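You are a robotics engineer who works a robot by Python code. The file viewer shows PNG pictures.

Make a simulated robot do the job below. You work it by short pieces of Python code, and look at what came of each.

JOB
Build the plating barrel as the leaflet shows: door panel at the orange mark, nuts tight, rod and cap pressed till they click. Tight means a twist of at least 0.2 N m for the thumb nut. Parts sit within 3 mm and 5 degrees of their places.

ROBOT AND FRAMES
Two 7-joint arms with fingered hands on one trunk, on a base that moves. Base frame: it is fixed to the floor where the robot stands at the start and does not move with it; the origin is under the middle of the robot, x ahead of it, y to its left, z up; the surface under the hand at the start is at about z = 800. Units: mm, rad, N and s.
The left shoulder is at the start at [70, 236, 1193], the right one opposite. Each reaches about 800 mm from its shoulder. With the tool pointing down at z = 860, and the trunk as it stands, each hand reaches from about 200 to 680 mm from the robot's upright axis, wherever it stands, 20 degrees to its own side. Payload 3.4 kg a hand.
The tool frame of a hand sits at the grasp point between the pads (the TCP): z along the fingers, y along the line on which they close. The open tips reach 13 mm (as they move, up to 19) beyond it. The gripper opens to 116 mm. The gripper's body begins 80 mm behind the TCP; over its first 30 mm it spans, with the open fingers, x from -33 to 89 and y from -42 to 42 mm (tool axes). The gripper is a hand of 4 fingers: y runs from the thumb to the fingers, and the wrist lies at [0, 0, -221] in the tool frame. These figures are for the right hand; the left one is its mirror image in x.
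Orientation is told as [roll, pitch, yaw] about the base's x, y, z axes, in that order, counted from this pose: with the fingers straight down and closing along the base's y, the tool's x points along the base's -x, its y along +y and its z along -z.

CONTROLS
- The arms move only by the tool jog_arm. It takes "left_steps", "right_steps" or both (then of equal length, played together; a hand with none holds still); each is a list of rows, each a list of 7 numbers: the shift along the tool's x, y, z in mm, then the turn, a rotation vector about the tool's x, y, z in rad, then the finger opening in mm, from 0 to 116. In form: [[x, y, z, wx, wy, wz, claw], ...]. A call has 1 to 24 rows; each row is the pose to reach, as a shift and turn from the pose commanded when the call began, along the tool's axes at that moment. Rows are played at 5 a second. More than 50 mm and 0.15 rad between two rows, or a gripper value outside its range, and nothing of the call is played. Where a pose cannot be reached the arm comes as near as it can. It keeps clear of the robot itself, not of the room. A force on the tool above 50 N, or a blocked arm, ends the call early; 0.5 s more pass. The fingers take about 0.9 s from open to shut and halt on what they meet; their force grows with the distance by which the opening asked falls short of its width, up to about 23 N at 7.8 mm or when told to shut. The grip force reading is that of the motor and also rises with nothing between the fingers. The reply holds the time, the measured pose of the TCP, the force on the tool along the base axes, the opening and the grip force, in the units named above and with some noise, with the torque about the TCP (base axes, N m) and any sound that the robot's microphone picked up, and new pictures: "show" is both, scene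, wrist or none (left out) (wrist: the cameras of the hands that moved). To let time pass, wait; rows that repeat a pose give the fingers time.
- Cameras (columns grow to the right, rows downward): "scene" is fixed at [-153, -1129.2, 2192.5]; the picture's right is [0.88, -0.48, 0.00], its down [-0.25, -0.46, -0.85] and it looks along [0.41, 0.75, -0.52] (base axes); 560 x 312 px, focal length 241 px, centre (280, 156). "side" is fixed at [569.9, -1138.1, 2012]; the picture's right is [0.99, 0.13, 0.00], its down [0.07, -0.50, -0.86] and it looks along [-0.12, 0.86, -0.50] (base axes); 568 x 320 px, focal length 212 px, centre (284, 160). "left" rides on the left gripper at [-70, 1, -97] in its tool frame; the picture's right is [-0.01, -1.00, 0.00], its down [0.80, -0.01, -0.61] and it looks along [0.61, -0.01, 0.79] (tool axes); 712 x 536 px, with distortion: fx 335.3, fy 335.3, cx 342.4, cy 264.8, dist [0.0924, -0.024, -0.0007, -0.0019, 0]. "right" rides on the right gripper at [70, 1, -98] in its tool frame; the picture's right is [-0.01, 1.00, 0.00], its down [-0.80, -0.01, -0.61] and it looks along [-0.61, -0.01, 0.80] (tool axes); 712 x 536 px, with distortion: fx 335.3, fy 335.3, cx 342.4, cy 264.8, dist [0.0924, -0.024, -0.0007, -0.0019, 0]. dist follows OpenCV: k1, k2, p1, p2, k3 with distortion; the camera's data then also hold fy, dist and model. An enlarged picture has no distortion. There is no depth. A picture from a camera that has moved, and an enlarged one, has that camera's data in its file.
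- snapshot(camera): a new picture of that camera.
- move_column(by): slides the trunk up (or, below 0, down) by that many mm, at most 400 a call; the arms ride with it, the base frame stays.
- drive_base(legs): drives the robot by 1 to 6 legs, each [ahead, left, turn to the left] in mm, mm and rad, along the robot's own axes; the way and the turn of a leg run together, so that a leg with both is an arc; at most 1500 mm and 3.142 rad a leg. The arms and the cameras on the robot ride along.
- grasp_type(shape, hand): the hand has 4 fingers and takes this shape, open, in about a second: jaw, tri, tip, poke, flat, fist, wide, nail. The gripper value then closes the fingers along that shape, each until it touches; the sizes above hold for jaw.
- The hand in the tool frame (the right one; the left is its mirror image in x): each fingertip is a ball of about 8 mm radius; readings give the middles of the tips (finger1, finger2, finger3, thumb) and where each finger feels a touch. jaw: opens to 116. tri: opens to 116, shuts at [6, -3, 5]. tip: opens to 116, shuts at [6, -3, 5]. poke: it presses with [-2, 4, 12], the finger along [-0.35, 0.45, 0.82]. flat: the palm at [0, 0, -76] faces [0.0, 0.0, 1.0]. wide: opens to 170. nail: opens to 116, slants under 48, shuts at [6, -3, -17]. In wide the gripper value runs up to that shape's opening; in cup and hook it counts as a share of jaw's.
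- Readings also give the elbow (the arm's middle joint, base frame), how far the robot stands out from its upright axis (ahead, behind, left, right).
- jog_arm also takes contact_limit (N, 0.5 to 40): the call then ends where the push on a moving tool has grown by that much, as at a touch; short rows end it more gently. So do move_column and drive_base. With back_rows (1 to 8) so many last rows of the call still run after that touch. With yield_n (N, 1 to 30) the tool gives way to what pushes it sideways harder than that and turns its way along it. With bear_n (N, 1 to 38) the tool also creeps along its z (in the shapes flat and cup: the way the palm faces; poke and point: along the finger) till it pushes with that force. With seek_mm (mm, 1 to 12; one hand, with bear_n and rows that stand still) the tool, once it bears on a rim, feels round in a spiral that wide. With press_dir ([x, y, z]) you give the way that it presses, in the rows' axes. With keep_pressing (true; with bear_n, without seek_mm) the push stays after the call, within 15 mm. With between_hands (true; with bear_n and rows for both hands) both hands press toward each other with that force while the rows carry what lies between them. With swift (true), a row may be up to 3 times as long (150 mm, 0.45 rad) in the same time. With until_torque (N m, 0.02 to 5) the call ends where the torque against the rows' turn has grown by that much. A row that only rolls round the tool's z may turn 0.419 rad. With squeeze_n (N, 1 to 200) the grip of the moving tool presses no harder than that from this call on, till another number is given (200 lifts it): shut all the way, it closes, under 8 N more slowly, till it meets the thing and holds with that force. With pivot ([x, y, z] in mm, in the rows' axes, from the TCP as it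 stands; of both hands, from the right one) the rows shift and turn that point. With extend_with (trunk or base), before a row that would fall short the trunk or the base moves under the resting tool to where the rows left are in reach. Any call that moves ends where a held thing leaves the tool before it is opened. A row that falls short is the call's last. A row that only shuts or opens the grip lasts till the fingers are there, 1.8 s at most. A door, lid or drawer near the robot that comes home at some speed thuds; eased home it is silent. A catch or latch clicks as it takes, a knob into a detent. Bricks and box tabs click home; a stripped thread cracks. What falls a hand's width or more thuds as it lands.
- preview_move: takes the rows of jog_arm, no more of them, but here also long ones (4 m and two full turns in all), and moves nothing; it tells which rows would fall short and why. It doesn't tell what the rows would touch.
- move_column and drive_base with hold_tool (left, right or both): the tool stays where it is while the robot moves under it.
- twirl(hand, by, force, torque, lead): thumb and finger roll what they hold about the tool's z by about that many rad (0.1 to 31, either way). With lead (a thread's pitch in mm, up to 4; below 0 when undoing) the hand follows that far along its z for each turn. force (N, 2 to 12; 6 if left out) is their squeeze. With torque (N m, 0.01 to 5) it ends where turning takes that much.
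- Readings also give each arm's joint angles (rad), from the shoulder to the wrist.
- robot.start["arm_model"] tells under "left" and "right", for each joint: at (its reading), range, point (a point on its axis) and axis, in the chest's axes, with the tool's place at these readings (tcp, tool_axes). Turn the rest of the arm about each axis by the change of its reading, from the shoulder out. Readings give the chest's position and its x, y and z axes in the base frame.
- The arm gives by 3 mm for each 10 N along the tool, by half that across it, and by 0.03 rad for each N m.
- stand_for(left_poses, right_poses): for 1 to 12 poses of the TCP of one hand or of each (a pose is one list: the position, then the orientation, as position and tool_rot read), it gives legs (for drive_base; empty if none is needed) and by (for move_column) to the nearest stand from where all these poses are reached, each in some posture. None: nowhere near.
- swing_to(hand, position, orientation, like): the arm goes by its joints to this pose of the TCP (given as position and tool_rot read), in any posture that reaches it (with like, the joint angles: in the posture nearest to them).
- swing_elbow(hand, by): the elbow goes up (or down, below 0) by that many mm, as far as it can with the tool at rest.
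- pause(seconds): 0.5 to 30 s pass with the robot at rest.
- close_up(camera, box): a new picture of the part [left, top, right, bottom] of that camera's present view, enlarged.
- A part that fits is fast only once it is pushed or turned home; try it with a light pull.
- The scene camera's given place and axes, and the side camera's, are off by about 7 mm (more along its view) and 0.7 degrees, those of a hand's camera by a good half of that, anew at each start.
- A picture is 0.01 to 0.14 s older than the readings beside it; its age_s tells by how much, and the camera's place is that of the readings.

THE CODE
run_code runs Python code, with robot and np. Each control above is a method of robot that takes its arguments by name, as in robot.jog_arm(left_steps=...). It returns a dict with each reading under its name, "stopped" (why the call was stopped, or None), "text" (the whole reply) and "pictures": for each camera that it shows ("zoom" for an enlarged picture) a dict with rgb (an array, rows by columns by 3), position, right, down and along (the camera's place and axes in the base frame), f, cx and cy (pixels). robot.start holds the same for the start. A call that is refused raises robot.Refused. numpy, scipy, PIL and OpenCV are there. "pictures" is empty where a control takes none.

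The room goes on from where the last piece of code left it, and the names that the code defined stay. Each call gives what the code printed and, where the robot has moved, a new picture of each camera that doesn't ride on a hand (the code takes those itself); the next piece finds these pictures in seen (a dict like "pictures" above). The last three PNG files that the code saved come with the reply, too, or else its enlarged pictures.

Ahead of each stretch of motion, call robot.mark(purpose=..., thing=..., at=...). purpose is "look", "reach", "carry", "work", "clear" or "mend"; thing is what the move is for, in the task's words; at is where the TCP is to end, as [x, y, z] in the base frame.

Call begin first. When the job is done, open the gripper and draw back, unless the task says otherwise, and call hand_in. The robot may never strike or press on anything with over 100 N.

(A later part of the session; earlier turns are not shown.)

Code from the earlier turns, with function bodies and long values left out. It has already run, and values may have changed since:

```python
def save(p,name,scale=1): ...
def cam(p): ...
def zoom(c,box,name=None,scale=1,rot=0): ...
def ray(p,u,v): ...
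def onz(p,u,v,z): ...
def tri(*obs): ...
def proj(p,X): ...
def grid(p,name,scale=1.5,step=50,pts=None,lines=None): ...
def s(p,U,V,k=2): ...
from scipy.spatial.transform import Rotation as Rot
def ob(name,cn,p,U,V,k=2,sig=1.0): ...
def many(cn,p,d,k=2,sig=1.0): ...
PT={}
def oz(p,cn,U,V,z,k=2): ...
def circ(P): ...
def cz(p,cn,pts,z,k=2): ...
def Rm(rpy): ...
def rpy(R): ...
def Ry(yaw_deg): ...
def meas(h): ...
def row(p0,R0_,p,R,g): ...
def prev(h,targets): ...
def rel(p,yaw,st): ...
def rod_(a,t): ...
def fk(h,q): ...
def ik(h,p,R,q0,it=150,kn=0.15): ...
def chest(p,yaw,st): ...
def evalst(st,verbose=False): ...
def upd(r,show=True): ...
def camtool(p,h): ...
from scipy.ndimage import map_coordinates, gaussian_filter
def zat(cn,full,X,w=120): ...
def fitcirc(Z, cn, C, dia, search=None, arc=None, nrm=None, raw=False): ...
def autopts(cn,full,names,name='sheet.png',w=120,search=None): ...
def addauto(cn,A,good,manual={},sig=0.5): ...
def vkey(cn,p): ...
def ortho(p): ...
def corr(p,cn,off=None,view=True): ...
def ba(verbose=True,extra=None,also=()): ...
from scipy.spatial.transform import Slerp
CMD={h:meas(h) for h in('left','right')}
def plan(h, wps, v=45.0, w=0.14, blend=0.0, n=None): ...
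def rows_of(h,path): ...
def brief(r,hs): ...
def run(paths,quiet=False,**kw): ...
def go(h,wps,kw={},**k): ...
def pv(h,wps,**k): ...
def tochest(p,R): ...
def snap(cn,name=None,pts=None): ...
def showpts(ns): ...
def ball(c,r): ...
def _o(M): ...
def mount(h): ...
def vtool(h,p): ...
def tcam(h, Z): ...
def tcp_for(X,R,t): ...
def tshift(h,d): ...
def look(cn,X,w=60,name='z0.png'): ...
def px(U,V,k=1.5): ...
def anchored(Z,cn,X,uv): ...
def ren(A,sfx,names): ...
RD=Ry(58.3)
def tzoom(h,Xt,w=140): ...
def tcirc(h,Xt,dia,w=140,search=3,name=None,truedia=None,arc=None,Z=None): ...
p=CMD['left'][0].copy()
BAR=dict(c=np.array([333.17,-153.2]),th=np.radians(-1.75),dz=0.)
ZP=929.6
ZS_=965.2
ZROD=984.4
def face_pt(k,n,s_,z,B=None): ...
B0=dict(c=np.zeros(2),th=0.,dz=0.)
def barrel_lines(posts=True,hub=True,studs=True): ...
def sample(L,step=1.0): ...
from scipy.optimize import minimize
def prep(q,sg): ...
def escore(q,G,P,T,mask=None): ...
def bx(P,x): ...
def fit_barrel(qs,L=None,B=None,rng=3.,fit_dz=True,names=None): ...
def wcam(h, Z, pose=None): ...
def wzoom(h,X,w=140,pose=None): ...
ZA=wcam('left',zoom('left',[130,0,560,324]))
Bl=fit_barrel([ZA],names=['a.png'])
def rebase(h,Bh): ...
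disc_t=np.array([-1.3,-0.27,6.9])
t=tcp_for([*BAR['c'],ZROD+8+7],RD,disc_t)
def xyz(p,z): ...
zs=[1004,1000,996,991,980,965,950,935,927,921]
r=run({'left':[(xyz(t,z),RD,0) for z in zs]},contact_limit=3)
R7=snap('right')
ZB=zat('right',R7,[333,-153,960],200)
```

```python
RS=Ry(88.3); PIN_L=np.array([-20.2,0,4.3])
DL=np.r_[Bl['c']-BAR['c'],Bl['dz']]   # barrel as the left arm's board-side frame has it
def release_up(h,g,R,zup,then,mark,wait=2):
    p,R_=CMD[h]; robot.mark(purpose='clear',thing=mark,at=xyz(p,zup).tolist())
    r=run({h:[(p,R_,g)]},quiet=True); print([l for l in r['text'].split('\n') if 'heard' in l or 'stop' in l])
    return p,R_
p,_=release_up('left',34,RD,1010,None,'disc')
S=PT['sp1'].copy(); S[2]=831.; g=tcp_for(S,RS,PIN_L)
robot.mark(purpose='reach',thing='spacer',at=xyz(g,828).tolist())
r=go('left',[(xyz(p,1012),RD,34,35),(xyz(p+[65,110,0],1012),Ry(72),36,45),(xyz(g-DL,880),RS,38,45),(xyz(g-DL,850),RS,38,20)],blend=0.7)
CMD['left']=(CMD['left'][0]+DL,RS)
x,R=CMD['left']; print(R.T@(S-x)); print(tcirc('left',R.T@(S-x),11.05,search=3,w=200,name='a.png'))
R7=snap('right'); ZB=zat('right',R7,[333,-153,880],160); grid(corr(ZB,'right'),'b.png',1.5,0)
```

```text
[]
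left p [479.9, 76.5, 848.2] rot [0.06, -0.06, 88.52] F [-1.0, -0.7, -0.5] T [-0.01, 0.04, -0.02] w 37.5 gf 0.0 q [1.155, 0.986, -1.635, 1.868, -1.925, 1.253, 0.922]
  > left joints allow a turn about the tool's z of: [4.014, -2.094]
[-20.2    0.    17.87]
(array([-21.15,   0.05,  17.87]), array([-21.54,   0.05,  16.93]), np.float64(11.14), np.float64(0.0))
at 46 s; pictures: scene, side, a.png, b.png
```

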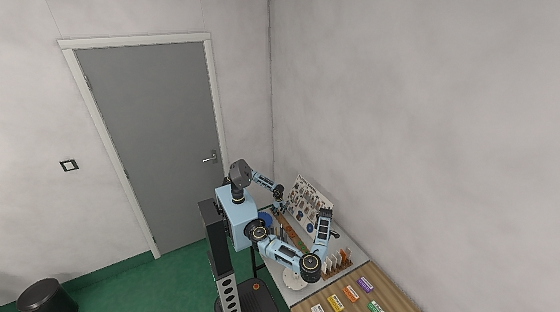

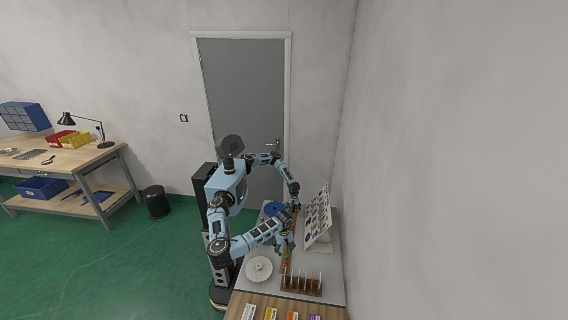

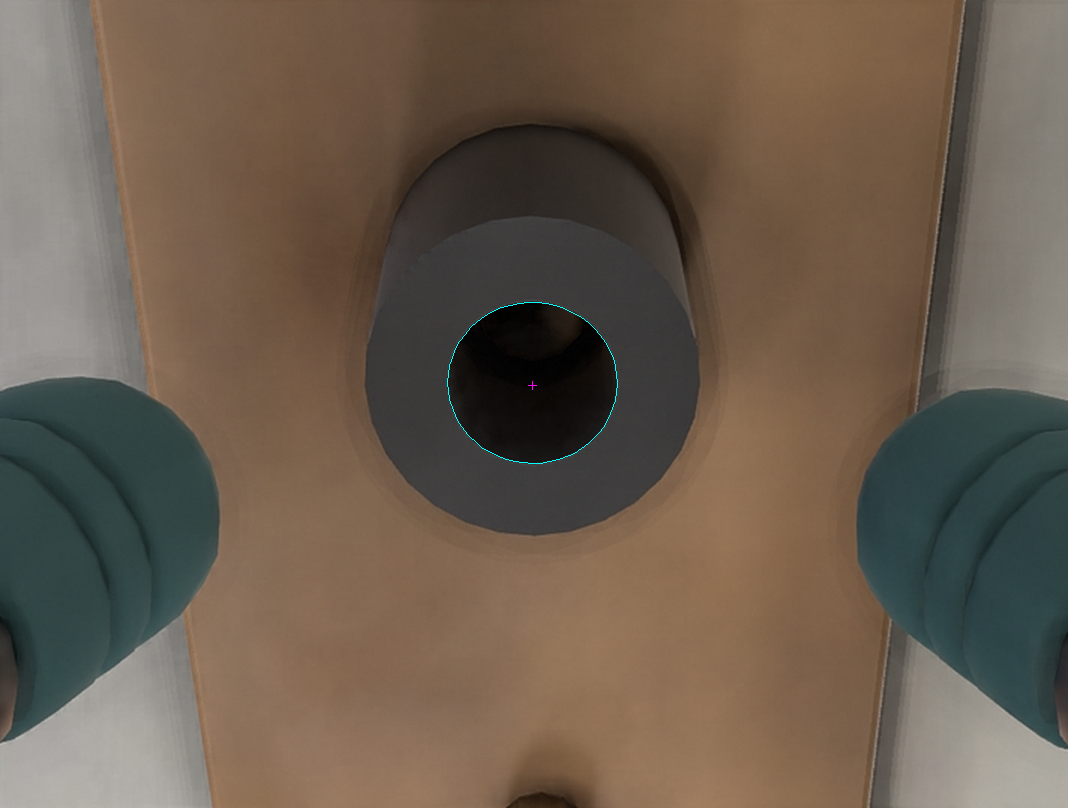

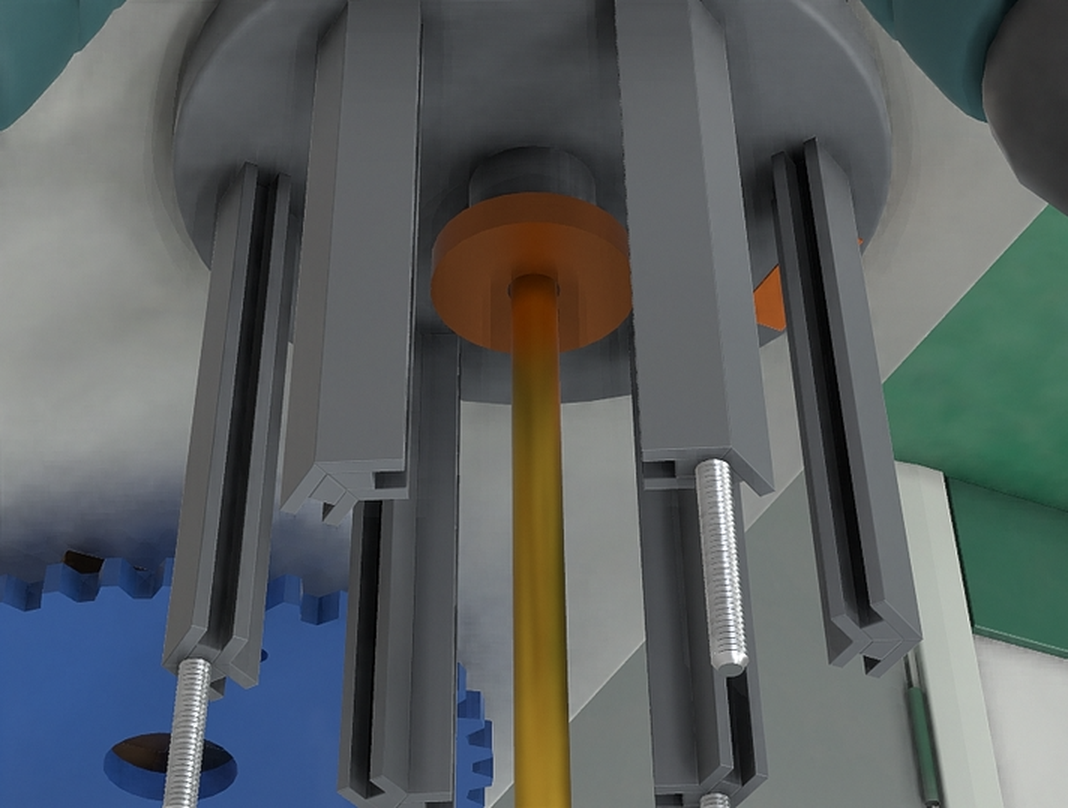

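```python
PIN_L=np.array([-20.0,0,4.3])
def pick_spacer(C):
    p=tshift('left',[C[0]-PIN_L[0],C[1],C[2]+2.5])
    r=run({'left':[(p+[0,0,9],RS,34),(p,RS,32),(p,RS,0)]},squeeze_n=14); print(r['left_fingertips'])
    return p
p=pick_spacer([-21.4,0.05,17.2])
print(tcirc('left',[-20,0,-2.5],11.05,search=3,w=200,name='a.png'))
```

```text
left p [478.3, 77.7, 828.4] rot [0.11, -0.06, 88.41] F [0.0, -0.2, -0.1] T [0.0, 0.0, -0.02] w 14.0 gf 0.0 q [1.122, 0.963, -1.649, 1.824, -1.951, 1.213, 0.915]
  > left joints allow a turn about the tool's z of: [4.014, -2.094]
[[-18.8, 19.2, 5.1], [19.0, 9.8, 3.7], [19.4, -8.0, 4.8], [-18.8, -18.7, 4.9]]
(array([-20.48,   0.33,  -2.5 ]), array([-20.8 ,   0.33,  -3.12]), np.float64(11.12), np.float64(0.0))
at 48 s; pictures: scene, side, a.png
```

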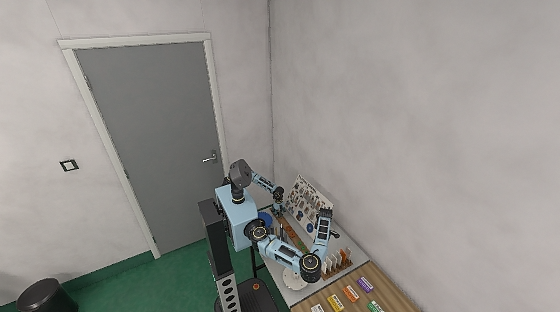

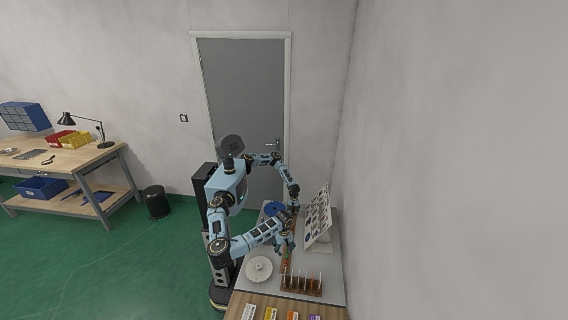

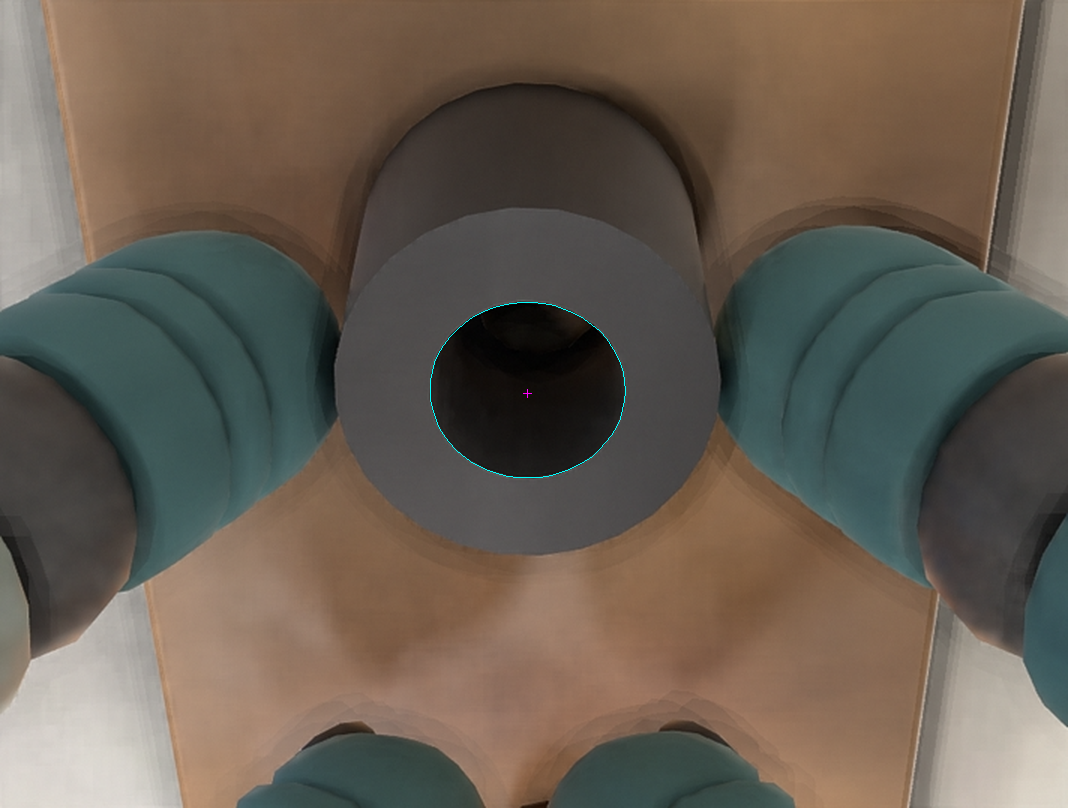

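```python
r=upd(robot.pause(seconds=0.5),False); brief(r,['left']); print(r['left_fingertips'])
print(tcirc('left',[-20,0,-2.5],11.05,search=3,w=200,name='a.png'))
```

```text
left p [478.3, 77.7, 828.4] rot [0.11, -0.06, 88.41] F [-0.9, 0.4, 0.0] T [0.01, 0.02, 0.01] w 10.5 gf 14.0 q [1.122, 0.963, -1.649, 1.824, -1.951, 1.213, 0.915]
  > left_mean force: [-0.04, 0.2, -0.07]
  > left_touch: [[-18.0, 11.2, 5.1], -, -, [-19.2, -10.9, 4.3]]
  > right_mean force: [-0.04, 0.18, 0.12]
[[-18.8, 18.4, 4.5], [19.5, 6.5, 4.8], [18.5, -4.4, 4.9], [-18.5, -16.7, 5.2]]
(array([-20.15,   0.39,  -2.5 ]), array([-20.56,   0.39,  -3.28]), np.float64(11.14), np.float64(0.0))
at 49 s; pictures: scene, side, a.png
```

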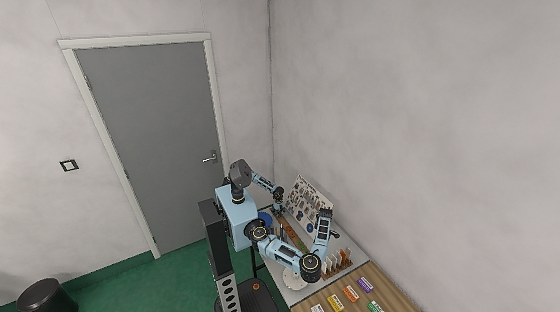

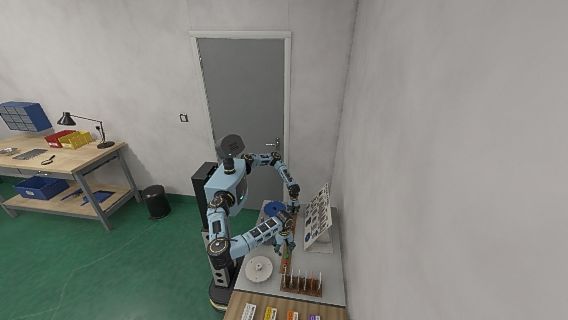

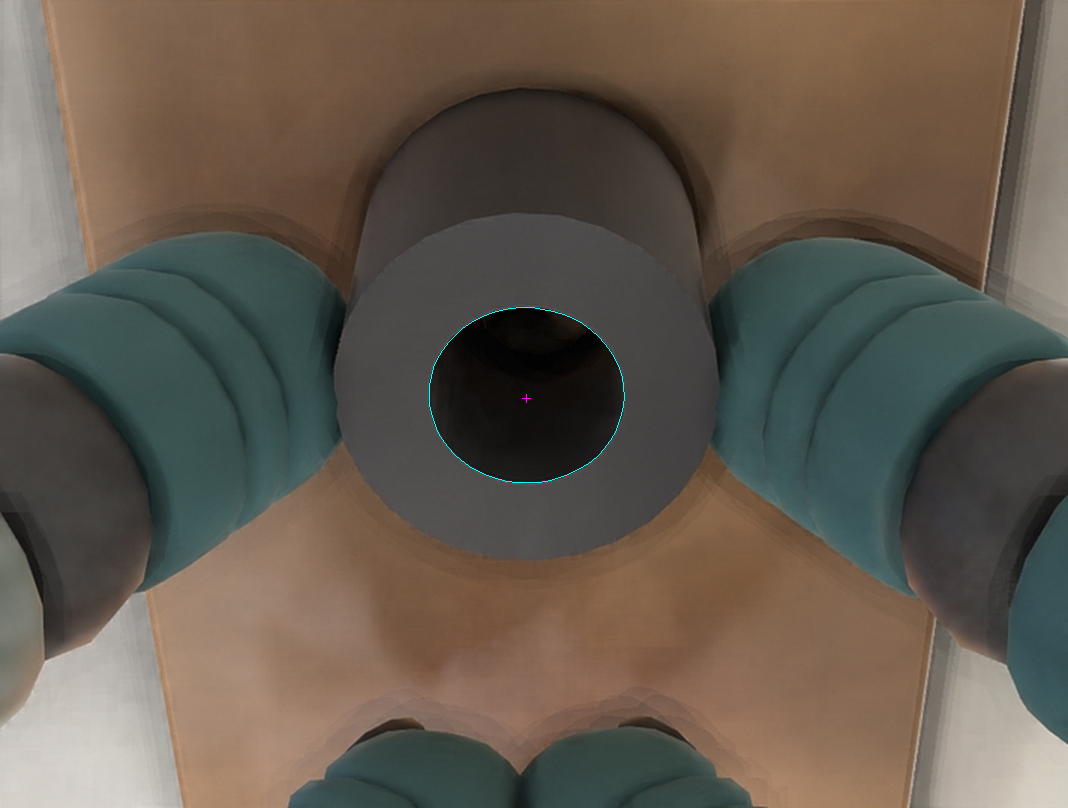

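```python
def carry_to_rod(R,part_t,height,thing):
    p=CMD['left'][0].copy(); t=tcp_for([*BAR['c'],ZROD+height+7],R,part_t)
    robot.mark(purpose='carry',thing=thing,at=t.tolist())
    tt=t+DL; d=(p-tt); d[2]=0; d/=np.linalg.norm(d)
    r=go('left',[(p+[0,0,26],R,0,14),(p+[0,0,80]-12*d,R,0,38),(xyz(tt+110*d,1014),R,0,45),(tt+12*d+[0,0,3],R,0,38),(tt,R,0,14)],blend=0.7)
    CMD['left']=(t,R)
    c=tcirc('left',part_t,11.1,search=3,w=240); print(c)
    ZA=wcam('left',zoom('left',[130,0,560,324])); B=fit_barrel([ZA],names=['a.png'])
    R7=snap('right'); ZB=zat('right',R7,[333,-153,985],100); grid(corr(ZB,'right'),'b.png',1.5,0)
    return B,c
sp_t=np.array([-20.4,0.4,-3.0])
Bl,c=carry_to_rod(RS,sp_t,20,'spacer')
```

```text
left p [335.4, -172.6, 1008.6] rot [0.06, -0.11, 88.41] F [-0.5, -0.5, 0.4] T [0.0, 0.05, 0.0] w 12.0 gf 13.9 q [1.424, 0.269, -1.525, 2.155, -1.688, 1.656, 1.854]
  > left_touch: [[-17.9, 11.3, 4.3], -, -, [-18.9, -10.1, 4.1]]
  > left joints allow a turn about the tool's z of: [4.712, -1.222]
(array([-19.6 ,   0.74,  -3.  ]), array([-20.13,   0.74,  -4.  ]), np.float64(11.22), np.float64(0.04))
barrel c [ 332.64 -153.78] th -1.87 dz 0.28 score 1798 (off: 674)
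at 52 s; pictures: scene, side, a.png, b.png
```

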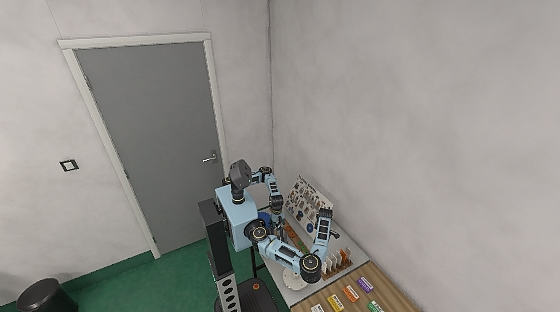

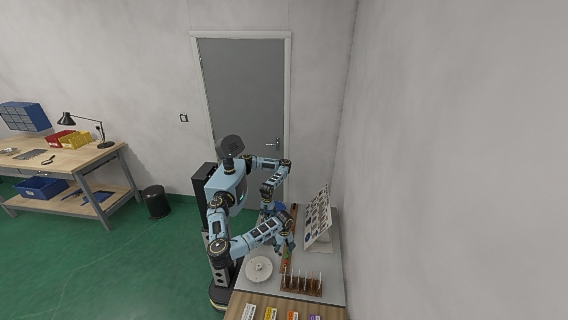

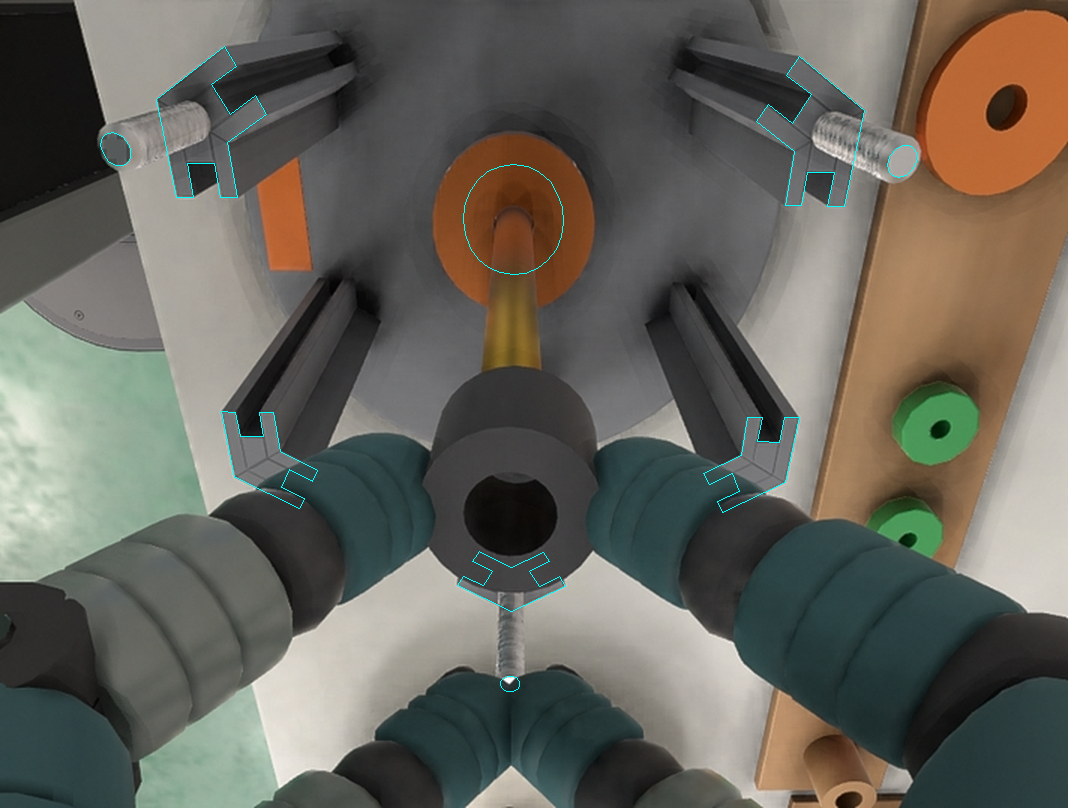

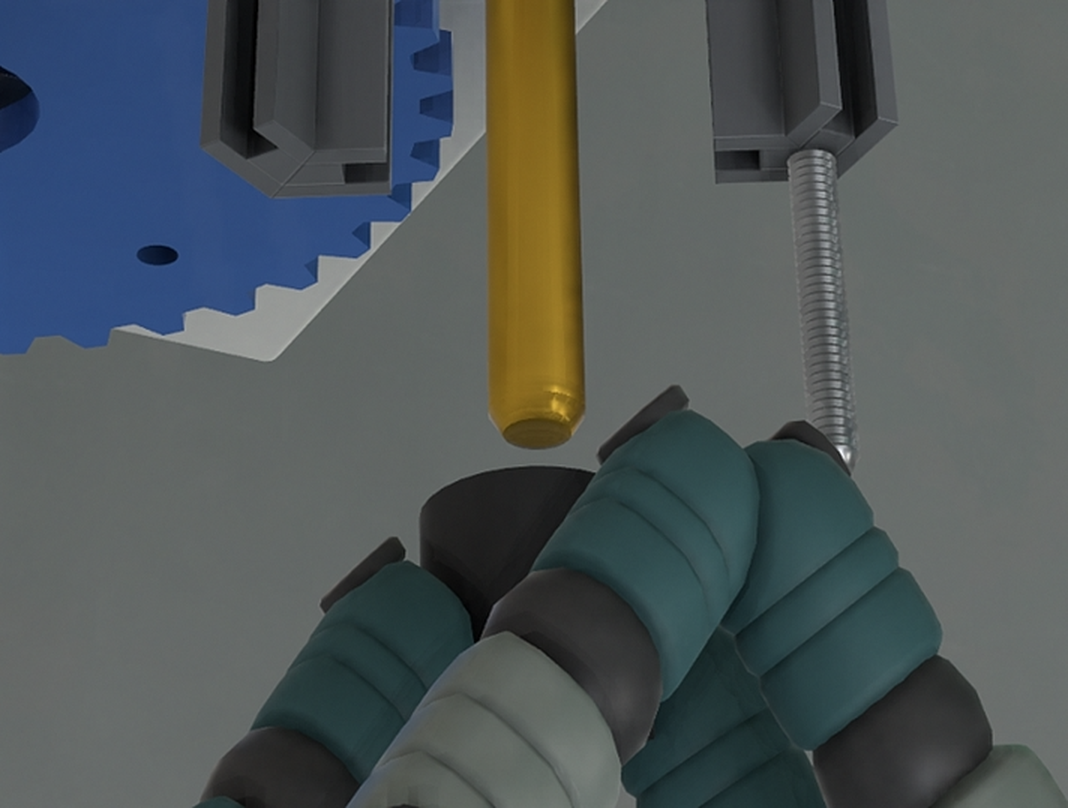

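```python
def thread(B,R,part_t,height,thing,zend=921):
    global DL
    DL=DL+np.r_[B['c']-BAR['c'],B['dz']]; rebase('left',B)
    t=tcp_for([*BAR['c'],ZROD+height+7],R,part_t)
    robot.mark(purpose='carry',thing=thing,at=xyz(t,zend).tolist())
    zs=[t[2]-2,t[2]-6,t[2]-10,t[2]-15]+list(np.linspace(t[2]-15,zend,6)[1:])
    r=run({'left':[(xyz(t,z),R,0) for z in zs]},contact_limit=3)
    return r
r=thread(Bl,RS,np.array([-20.2,0.6,-3.6]),20,'spacer')
L8=snap('left','c.png')
def to_board(X,R,part_t,g,thing,zh,gopen):
    p,R_=release_up('left',gopen,None,1010,None,THING)
    gg=tcp_for(X,R,part_t); robot.mark(purpose='reach',thing=thing,at=gg.tolist())
    tt=gg-DL; d=tt-p; d[2]=0; d/=np.linalg.norm(d); Rmid=Slerp([0,1],Rot.from_matrix([R_,R]))(0.6).as_matrix()
    r=go('left',[(xyz(p,1012),R_,gopen,35),(xyz(p+105*d,1012),Rmid,g,45),(xyz(tt,zh+32),R,g,45),(xyz(tt,zh),R,g,20)],blend=0.7)
    CMD['left']=(CMD['left'][0]+DL,R)
    x,R=CMD['left']; c=tcirc('left',R.T@(X-x),11.1,search=3,w=200,name='a.png'); print(c)
    R7=snap('right'); ZB=zat('right',R7,[333,-153,880],160); grid(corr(ZB,'right'),'b.png',1.5,0)
    return c
if not r['stopped']:
    THING='spacer'; c=to_board(PT['d2'].copy(),RD,[-1.3,0,2.5],42,'disc',836,34)
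```

```text
left p [334.5, -172.5, 920.2] rot [0.11, -0.11, 88.52] F [-1.2, -0.1, 1.8] T [0.03, 0.04, 0.04] w 11.8 gf 13.9 q [1.297, 0.276, -1.716, 2.087, -1.909, 1.515, 1.815]
  > left_touch: [[-17.8, 11.2, 4.0], -, -, [-18.9, -10.6, 3.5]]
  > left joints allow a turn about the tool's z of: [4.887, -1.396]
[]
left p [478.0, -72.1, 834.6] rot [0.23, 0.11, 57.98] F [0.4, 0.6, 0.6] T [0.04, -0.01, 0.01] w 41.9 gf 0.0 q [1.19, 0.532, -1.712, 1.7, -1.95, 1.293, 0.689]
  > left joints allow a turn about the tool's z of: [3.665, -2.793]
(array([-1.84,  0.85, 16.16]), array([-2.24,  0.85, 15.5 ]), np.float64(11.17), np.float64(0.01))
at 60 s; pictures: scene, side, c.png, a.png, b.png
```

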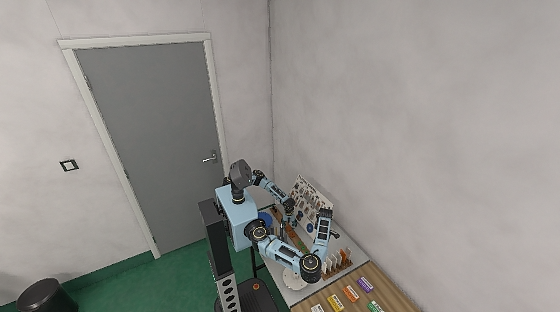

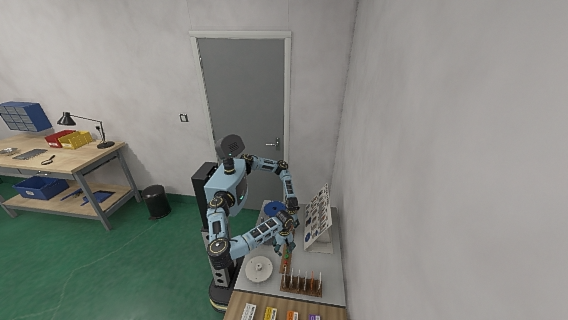

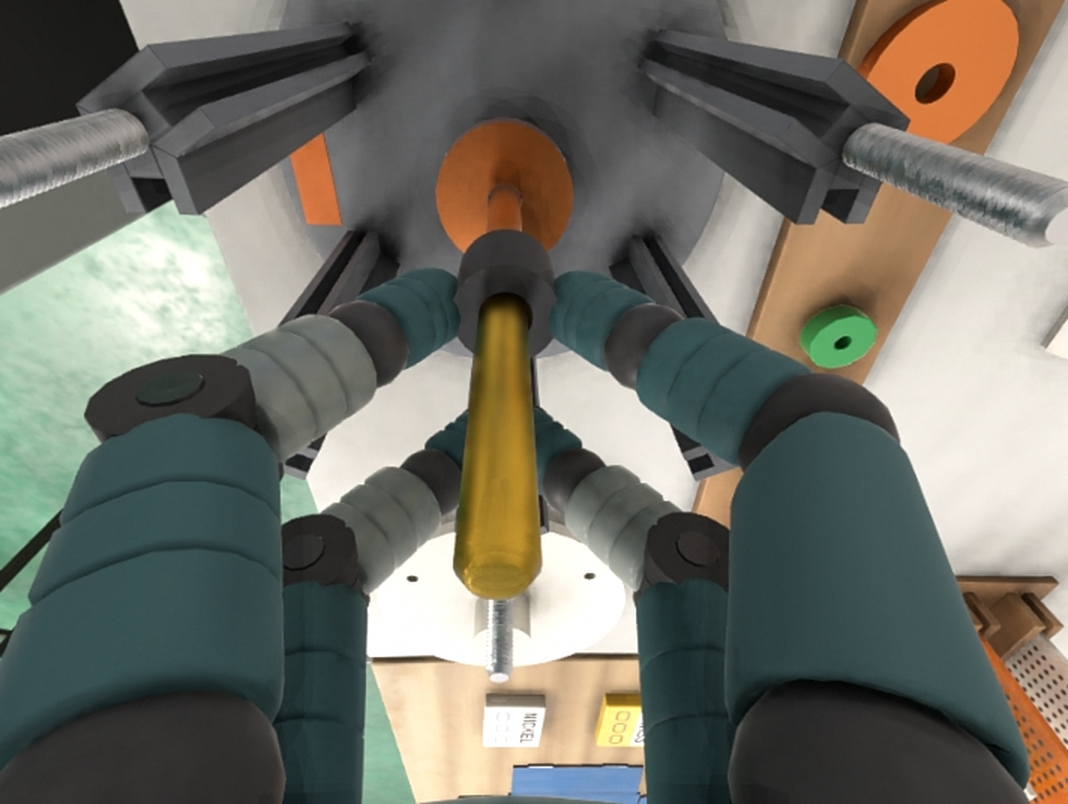

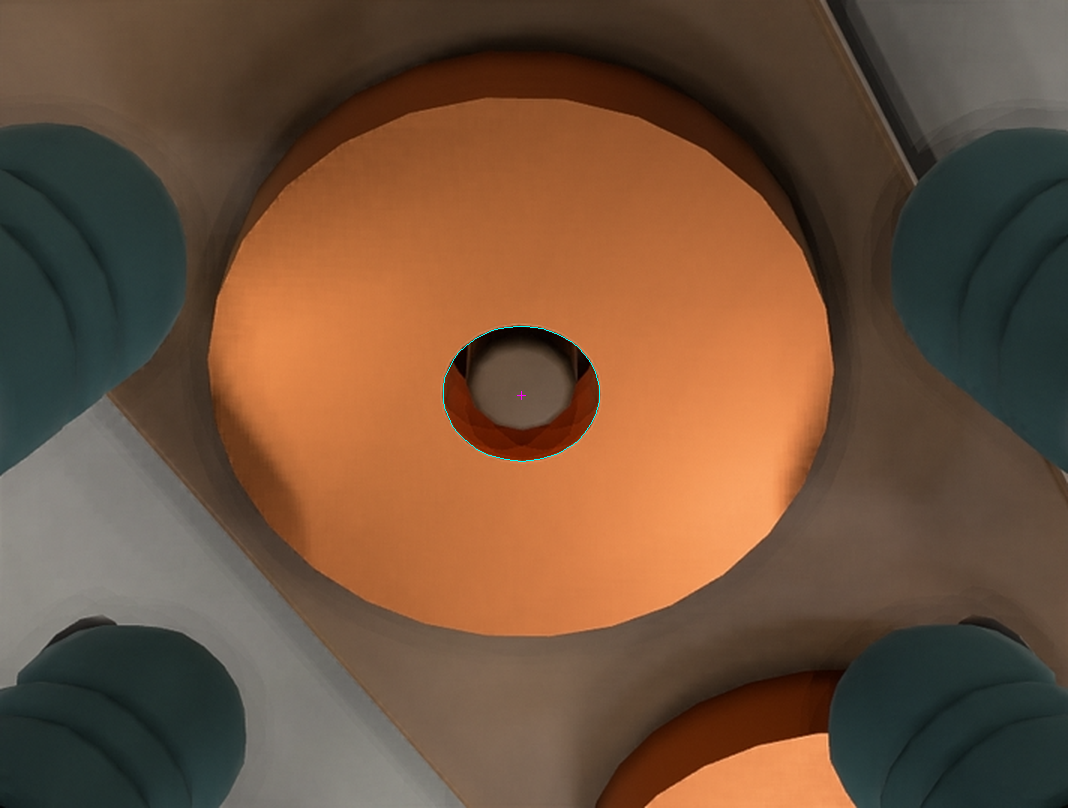

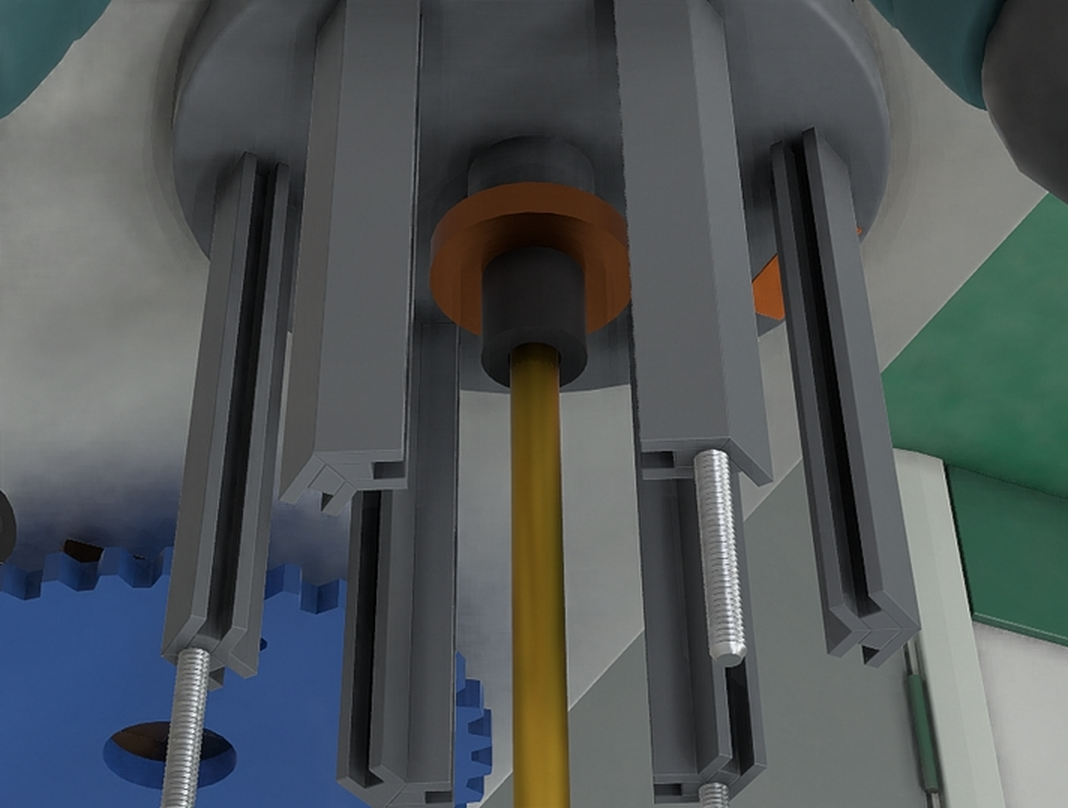

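```python
def pick_disc(C):
    p=tshift('left',[C[0]+1.0,C[1],C[2]-3.8])
    r=run({'left':[(p+[0,0,6],RD,40),(p,RD,38),(p,RD,38)]},quiet=True)
    r=run({'left':[(p,RD,0)]},squeeze_n=12); print(r['left_fingertips'])
    print(tcirc('left',[-1.3,0,5],11.1,search=3,w=240,name='c.png'))
    return r
r=pick_disc([-2.1,0.85,15.7])
ok=r['left_grasp_force']>5 and r['text'].count('left_touch')==1
print(ok)
```

```text
left p [478.5, -71.1, 825.2] rot [0.0, 0.23, 58.1] F [1.0, -0.5, 2.2] T [0.01, -0.02, 0.02] w 21.4 gf 5.1 q [1.175, 0.529, -1.719, 1.684, -1.965, 1.274, 0.688]
  > left_mean force: [-0.04, 0.13, 1.0]
  > left_touch: [[-15.1, 14.6, 10.7], [15.0, 16.0, 10.3], [16.1, -14.8, 11.8], [-15.3, -14.0, 11.2]]
  > right_mean force: [0.1, -0.08, -0.26]
  > left joints allow a turn about the tool's z of: [3.665, -2.793]
[[-19.0, 15.2, 2.8], [18.5, 14.5, 3.5], [18.8, -15.0, 2.8], [-18.9, -15.5, 2.3]]
(array([-1.69,  0.2 ,  5.  ]), array([-1.15,  0.2 ,  5.8 ]), np.float64(11.01), np.float64(0.0))
True
at 62 s; pictures: scene, side, c.png
```

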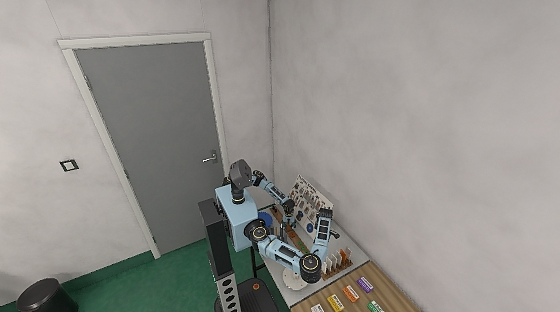

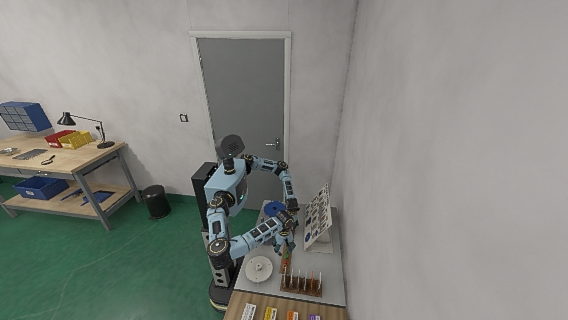

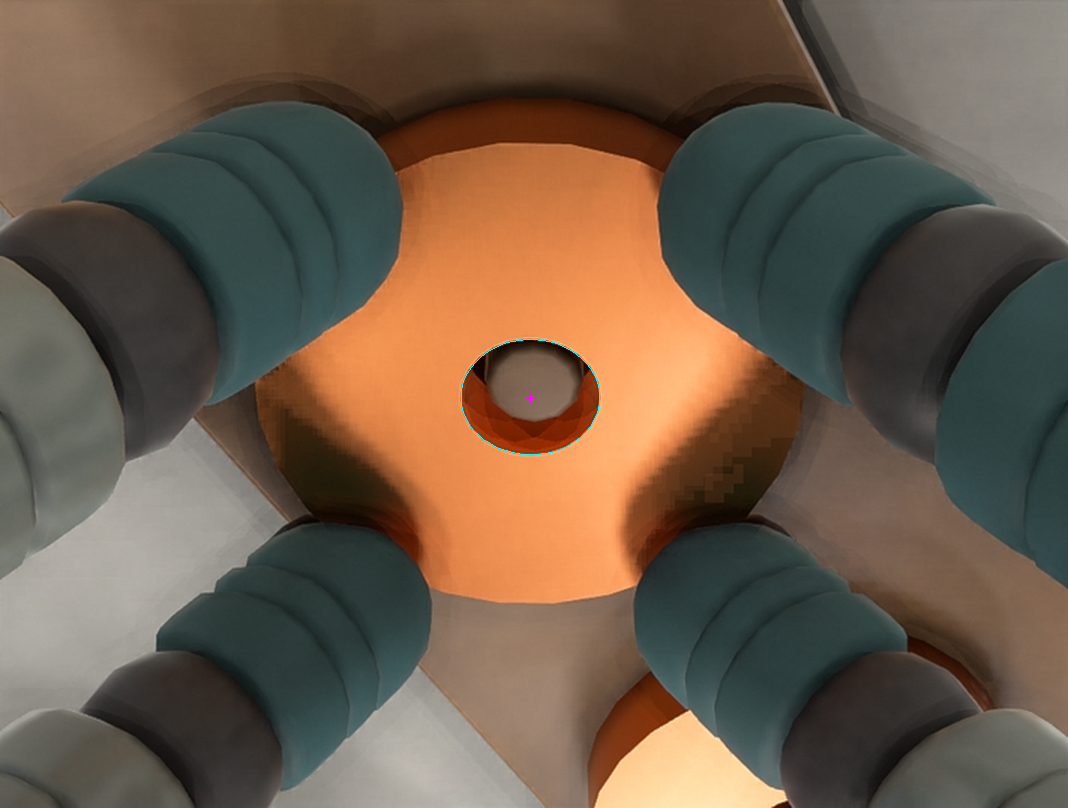

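```python
Bl,c=carry_to_rod(RD,np.array([-1.3,0,6.8]),8,'disc')
```

```text
left p [335.4, -152.8, 1005.1] rot [-0.17, -0.11, 58.1] F [-1.1, -0.8, -1.5] T [-0.01, 0.03, -0.02] w 19.8 gf 12.0 q [1.428, 0.346, -1.539, 2.217, -1.695, 1.639, 1.312]
  > left_touch: [[-13.9, 16.0, 12.7], [14.0, 15.9, 12.3], [14.1, -16.3, 11.5], [-15.4, -15.2, 11.8]]
  > left joints allow a turn about the tool's z of: [4.189, -1.745]
(array([-1.73, -0.21,  6.8 ]), array([-1.7 , -0.21,  6.83]), np.float64(11.1), np.float64(0.01))
barrel c [ 331.77 -153.36] th -1.60 dz 1.40 score 1986 (off: 849)
at 65 s; pictures: scene, side, a.png, b.png
```

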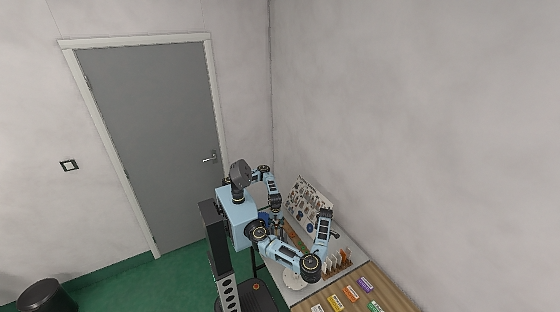

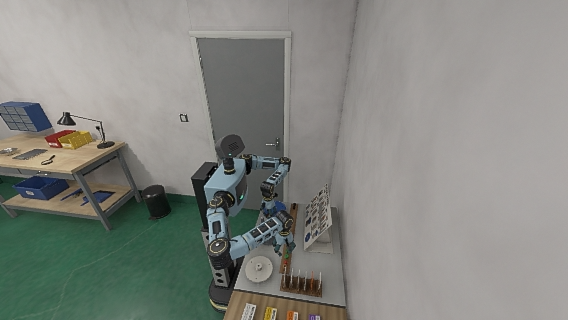

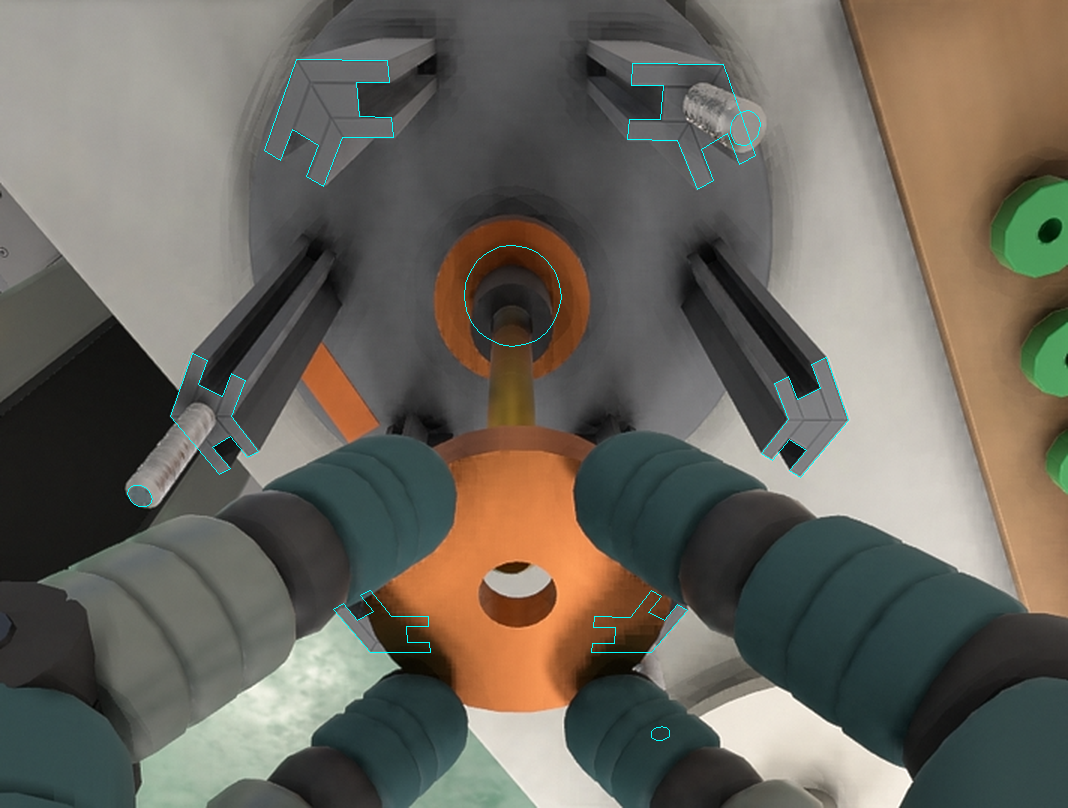

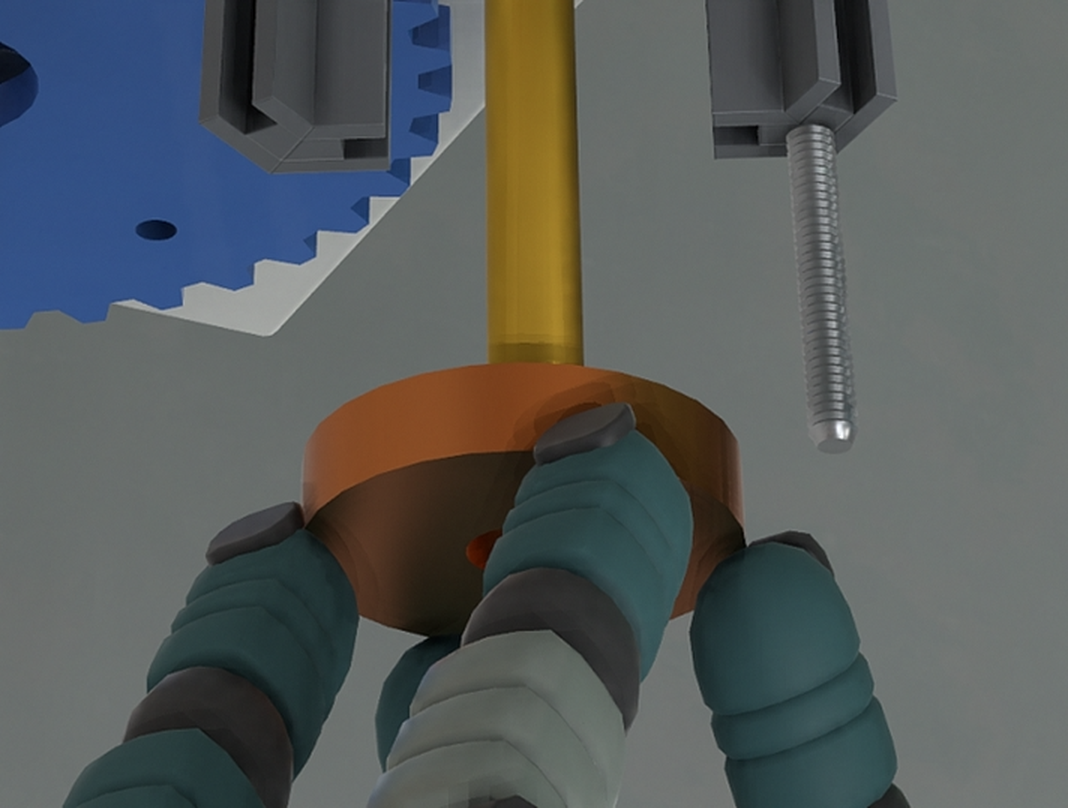

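```python
r=thread(Bl,RD,np.array([-1.7,-0.2,6.8]),8,'disc')
if not r['stopped']:
    THING='disc'; S=PT['sp2'].copy(); S[2]=831.; S[0]-=0.3; c=to_board(S,RS,[-20,0,-2.5],38,'spacer',850,34)
```

```text
left p [332.8, -154.6, 921.5] rot [-0.06, -0.11, 58.1] F [0.9, 2.1, -0.8] T [0.0, 0.0, -0.01] w 19.8 gf 11.5 q [1.316, 0.337, -1.738, 2.147, -1.915, 1.497, 1.29]
  > left_touch: [[-14.5, 15.6, 11.7], [14.3, 16.1, 11.3], [14.1, -16.5, 11.4], [-15.5, -14.8, 11.7]]
  > left joints allow a turn about the tool's z of: [4.363, -1.92]
[]
left p [478.1, 115.0, 850.2] rot [0.06, -0.06, 88.29] F [0.3, -1.2, 0.0] T [0.01, -0.02, 0.03] w 37.2 gf 0.1 q [1.203, 1.086, -1.679, 1.876, -1.881, 1.218, 0.827]
  > left joints allow a turn about the tool's z of: [3.84, -2.094]
(array([-20.96,  -1.65,  19.55]), array([-20.81,  -1.66,  19.91]), np.float64(11.07), np.float64(0.0))
at 73 s; pictures: scene, side, a.png, b.png
```

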